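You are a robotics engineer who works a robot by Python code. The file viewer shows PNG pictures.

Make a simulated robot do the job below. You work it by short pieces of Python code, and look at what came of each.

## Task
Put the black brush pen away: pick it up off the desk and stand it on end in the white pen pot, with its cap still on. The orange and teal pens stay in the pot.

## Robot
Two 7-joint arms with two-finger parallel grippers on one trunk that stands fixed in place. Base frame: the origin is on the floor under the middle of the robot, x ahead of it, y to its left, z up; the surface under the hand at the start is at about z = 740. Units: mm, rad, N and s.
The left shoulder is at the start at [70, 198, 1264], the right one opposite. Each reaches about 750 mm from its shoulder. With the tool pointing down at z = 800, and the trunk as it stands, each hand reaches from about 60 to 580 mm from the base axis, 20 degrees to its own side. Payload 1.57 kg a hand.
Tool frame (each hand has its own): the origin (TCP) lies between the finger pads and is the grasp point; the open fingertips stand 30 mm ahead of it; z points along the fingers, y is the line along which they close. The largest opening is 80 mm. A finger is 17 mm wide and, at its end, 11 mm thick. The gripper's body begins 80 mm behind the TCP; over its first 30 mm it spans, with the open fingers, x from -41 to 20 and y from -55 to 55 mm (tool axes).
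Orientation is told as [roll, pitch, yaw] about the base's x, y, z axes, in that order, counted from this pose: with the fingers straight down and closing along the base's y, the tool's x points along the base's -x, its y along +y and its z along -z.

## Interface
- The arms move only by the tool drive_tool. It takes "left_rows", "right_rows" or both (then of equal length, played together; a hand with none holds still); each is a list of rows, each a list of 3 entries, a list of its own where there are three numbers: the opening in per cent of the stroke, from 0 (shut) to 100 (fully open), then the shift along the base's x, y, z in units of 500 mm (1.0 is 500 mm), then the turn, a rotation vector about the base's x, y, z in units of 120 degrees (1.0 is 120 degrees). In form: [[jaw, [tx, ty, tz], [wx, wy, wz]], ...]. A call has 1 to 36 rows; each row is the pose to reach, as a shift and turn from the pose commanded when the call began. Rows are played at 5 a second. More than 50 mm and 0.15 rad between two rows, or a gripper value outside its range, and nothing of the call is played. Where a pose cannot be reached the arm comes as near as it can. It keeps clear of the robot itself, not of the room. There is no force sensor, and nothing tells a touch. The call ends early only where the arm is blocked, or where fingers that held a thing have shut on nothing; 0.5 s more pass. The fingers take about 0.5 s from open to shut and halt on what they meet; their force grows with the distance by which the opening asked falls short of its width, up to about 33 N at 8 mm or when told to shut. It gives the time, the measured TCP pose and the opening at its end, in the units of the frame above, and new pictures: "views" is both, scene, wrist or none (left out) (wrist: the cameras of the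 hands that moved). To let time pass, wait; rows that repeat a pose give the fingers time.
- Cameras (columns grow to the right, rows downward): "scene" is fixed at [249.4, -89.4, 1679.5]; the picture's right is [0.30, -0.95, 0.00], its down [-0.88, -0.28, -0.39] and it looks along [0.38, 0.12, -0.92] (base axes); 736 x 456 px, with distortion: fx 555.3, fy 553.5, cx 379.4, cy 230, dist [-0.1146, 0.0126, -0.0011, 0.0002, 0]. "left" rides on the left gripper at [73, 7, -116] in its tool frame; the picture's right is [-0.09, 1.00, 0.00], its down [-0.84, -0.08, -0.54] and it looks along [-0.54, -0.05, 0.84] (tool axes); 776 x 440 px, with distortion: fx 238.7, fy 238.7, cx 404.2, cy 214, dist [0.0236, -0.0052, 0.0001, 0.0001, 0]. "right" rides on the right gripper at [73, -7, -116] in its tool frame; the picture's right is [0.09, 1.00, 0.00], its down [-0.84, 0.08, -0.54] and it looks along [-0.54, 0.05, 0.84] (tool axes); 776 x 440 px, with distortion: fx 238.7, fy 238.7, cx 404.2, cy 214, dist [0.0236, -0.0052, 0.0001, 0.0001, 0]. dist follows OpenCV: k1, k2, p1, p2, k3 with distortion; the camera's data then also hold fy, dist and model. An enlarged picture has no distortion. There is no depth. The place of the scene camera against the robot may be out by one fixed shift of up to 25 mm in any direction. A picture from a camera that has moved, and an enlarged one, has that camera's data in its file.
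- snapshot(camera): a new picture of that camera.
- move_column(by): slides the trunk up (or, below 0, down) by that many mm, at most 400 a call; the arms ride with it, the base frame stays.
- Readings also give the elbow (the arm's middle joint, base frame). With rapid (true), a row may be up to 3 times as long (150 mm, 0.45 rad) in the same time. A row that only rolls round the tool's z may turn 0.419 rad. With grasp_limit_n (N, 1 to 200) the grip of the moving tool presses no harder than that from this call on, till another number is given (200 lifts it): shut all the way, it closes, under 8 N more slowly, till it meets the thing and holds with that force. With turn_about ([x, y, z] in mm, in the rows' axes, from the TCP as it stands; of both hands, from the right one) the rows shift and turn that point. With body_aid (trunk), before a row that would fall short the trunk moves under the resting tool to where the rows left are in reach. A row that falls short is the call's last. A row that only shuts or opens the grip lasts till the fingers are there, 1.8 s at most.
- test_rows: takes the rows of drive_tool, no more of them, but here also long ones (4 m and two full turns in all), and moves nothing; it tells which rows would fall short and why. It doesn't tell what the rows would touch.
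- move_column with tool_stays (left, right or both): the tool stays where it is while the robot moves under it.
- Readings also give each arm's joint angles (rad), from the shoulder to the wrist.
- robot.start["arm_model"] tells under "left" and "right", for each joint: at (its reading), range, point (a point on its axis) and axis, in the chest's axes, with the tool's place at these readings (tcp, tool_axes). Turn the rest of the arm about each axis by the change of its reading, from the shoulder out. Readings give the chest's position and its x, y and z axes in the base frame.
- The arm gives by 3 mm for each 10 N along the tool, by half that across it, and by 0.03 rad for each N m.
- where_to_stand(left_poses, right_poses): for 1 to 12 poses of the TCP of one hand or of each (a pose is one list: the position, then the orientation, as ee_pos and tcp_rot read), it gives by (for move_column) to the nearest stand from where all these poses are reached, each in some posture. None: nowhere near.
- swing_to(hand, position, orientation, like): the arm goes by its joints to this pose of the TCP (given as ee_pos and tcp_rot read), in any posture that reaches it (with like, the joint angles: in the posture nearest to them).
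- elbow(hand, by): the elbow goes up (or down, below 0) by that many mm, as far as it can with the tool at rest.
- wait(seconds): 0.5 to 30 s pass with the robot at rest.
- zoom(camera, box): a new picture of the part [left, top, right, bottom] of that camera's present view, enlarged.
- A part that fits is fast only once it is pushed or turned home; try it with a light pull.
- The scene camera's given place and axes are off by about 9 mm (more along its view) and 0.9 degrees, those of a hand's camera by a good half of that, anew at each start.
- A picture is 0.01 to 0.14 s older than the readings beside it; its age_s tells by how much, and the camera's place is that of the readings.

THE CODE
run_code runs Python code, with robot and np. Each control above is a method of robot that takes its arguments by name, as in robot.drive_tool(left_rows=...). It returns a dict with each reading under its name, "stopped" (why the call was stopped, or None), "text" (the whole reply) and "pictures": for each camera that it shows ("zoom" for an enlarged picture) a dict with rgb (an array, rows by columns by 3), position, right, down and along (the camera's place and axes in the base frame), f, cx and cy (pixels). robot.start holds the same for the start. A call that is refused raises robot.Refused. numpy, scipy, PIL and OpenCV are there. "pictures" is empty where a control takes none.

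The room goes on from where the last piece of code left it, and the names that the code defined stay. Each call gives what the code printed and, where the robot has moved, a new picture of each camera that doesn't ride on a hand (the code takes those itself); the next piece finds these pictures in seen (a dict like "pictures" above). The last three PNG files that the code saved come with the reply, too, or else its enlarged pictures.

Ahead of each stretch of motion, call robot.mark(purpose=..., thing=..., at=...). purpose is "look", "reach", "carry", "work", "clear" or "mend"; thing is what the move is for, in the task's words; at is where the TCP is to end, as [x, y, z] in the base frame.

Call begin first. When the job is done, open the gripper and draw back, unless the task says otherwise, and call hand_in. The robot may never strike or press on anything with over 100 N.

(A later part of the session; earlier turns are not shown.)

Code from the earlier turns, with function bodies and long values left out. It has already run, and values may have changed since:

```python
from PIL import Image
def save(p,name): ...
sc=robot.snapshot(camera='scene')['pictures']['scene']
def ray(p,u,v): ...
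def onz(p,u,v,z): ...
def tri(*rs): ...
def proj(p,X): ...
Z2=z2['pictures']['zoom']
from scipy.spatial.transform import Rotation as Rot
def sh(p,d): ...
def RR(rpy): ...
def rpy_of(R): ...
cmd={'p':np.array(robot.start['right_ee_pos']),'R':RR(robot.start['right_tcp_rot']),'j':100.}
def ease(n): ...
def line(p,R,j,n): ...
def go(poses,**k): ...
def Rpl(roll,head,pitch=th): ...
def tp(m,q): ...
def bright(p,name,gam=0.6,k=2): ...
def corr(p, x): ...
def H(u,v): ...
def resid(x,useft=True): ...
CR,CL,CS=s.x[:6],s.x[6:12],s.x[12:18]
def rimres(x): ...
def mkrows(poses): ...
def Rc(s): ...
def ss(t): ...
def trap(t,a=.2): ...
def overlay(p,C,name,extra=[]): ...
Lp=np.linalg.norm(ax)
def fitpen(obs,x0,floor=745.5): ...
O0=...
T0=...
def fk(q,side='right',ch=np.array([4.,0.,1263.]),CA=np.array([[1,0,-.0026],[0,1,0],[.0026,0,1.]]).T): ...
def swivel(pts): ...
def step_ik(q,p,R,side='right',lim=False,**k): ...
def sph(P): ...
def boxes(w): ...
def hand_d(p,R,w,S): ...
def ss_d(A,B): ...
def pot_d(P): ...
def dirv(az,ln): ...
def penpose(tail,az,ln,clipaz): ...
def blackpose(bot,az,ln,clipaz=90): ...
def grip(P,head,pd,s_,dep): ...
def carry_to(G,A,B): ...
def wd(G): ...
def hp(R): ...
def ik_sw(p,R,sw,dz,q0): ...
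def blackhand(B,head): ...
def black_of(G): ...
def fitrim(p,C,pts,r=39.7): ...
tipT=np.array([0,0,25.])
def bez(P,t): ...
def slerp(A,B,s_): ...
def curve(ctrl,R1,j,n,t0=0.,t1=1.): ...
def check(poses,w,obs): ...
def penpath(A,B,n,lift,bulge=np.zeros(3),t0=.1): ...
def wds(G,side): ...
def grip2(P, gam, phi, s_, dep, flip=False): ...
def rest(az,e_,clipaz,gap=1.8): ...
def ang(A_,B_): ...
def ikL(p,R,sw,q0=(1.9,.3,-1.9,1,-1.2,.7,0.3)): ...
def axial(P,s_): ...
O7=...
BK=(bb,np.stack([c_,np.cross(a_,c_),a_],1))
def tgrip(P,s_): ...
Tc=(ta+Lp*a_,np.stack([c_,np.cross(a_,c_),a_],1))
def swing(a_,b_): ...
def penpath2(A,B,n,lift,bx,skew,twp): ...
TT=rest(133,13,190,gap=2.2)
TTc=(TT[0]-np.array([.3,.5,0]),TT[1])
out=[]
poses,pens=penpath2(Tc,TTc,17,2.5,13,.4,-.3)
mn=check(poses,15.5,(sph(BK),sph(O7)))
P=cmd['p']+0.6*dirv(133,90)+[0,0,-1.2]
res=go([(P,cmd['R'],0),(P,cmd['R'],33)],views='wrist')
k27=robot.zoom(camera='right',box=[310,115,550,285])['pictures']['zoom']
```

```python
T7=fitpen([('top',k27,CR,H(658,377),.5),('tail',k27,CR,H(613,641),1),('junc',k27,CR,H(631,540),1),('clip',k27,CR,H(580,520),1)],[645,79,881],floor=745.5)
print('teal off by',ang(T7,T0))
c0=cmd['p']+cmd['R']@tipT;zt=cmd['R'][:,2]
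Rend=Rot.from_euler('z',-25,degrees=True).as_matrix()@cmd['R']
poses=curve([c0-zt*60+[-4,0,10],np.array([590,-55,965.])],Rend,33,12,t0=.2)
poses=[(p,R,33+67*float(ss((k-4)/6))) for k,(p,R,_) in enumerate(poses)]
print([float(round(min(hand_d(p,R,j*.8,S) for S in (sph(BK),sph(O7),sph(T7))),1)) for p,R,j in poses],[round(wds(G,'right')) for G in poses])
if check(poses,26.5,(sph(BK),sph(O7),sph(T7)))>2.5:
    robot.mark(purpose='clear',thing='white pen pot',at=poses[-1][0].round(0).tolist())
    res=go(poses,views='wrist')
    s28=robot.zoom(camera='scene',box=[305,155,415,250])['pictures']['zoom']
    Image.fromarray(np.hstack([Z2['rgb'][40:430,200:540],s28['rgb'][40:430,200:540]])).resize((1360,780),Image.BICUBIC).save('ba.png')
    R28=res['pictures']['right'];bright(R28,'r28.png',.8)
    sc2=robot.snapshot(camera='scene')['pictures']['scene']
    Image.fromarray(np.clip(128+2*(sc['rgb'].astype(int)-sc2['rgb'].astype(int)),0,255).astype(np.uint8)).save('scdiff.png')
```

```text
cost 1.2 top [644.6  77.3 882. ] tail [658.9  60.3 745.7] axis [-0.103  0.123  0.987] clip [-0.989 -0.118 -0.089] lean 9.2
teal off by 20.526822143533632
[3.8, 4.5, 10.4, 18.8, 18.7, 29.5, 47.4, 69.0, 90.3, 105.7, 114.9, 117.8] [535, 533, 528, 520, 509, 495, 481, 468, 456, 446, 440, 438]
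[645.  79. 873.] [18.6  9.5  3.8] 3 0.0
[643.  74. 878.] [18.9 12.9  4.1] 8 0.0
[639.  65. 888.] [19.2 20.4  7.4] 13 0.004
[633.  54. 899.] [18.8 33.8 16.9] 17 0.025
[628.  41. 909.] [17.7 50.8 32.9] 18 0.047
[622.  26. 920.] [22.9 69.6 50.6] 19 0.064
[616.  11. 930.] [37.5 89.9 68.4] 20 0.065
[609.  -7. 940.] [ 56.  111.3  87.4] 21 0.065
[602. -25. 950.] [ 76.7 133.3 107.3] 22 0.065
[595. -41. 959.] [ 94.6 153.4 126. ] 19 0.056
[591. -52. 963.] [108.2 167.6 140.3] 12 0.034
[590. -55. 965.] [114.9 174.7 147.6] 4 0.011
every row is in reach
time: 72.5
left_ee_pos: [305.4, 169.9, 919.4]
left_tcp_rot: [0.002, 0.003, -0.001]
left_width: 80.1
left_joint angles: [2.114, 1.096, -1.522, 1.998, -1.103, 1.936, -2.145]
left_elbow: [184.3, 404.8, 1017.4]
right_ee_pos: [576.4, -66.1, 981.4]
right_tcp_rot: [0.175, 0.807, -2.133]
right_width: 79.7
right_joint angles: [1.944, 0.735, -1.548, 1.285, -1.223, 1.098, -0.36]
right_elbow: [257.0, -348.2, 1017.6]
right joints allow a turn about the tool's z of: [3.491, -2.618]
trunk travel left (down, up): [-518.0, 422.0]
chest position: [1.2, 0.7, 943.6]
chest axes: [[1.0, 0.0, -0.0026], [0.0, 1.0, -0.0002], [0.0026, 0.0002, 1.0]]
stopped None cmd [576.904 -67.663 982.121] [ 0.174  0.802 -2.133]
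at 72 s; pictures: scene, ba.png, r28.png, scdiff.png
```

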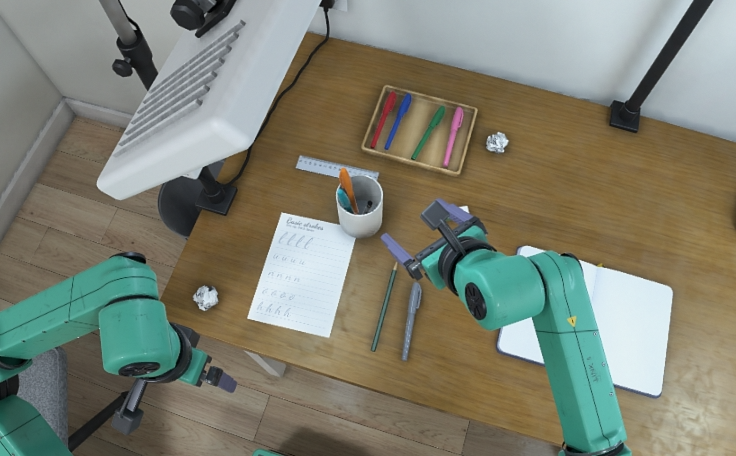

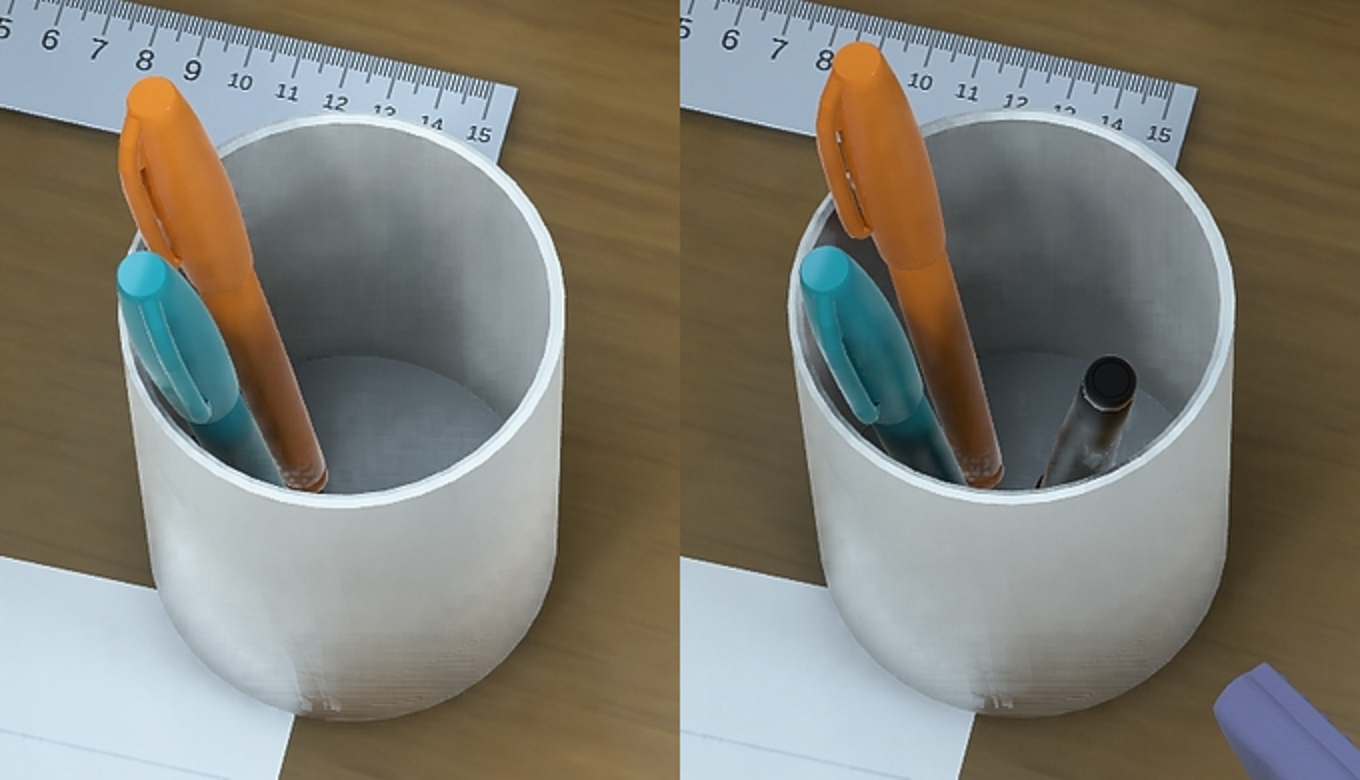

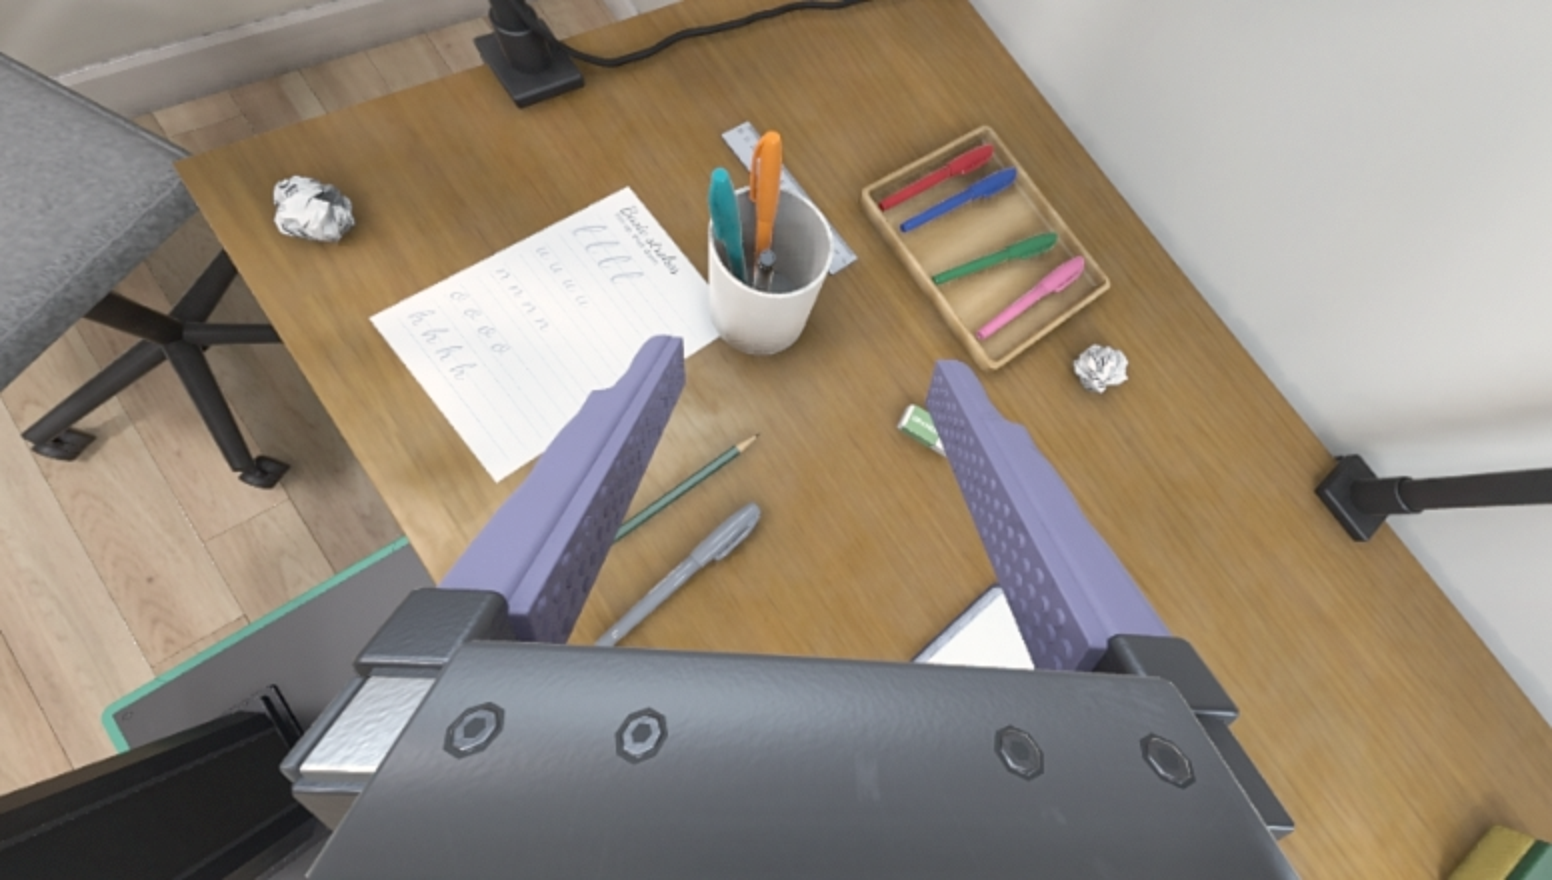

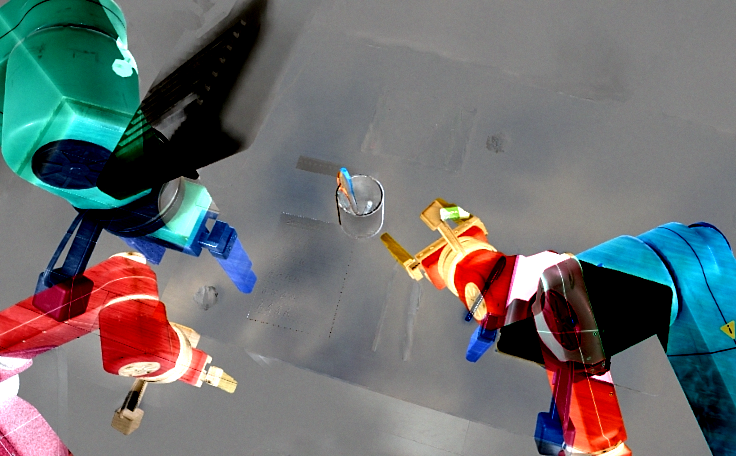

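```python
robot.wait(seconds=3)
s29=robot.zoom(camera='scene',box=[305,155,415,250])['pictures']['zoom']
Image.fromarray(np.hstack([s28['rgb'][40:430,200:540],s29['rgb'][40:430,200:540]])).save('hold.png')
save(robot.zoom(camera='right',box=[300,55,470,185])['pictures']['zoom'],'fin.png')
print('black lean',np.degrees(np.arccos(-BK[1][2,2])),'orange',ang(O7,O0),np.linalg.norm(O7[0]-69*O7[1][:,2]-O0[0]+69*O0[1][:,2]),'teal',ang(T7,T0),np.linalg.norm(T7[0]-69*T7[1][:,2]-T0[0]+69*T0[1][:,2]))
```

```text
black lean 12.14504254672525 orange 8.272745864387552 7.306388758814899 teal 20.526822143533632 4.4955467114126835
at 75 s; pictures: scene, hold.png, fin.png
```

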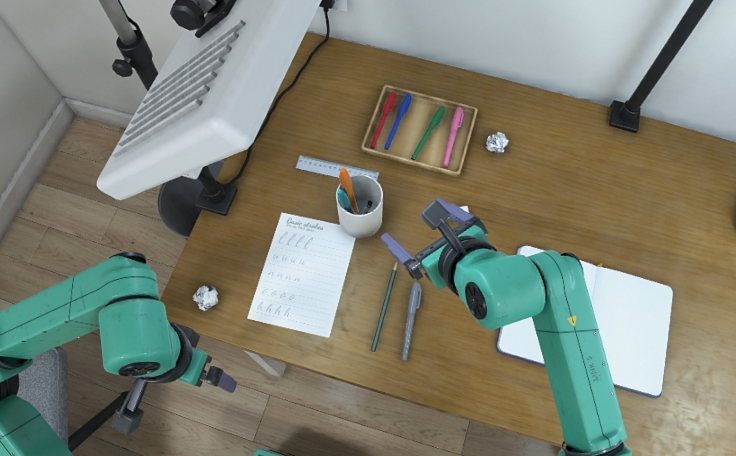

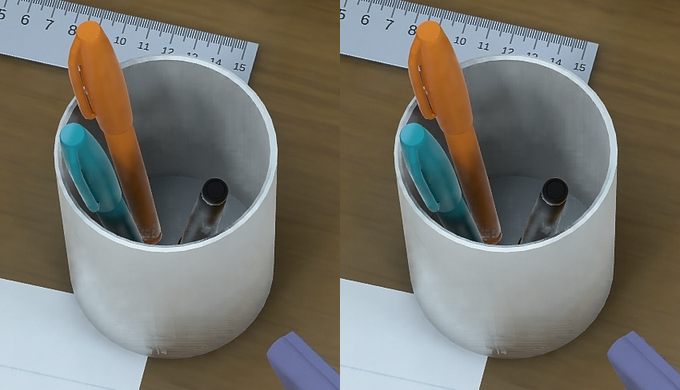

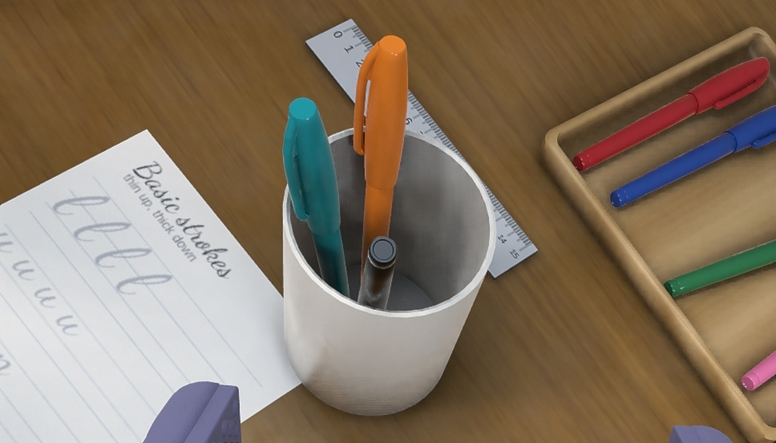

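Request:
hand_in()

```text
Handed in.
```

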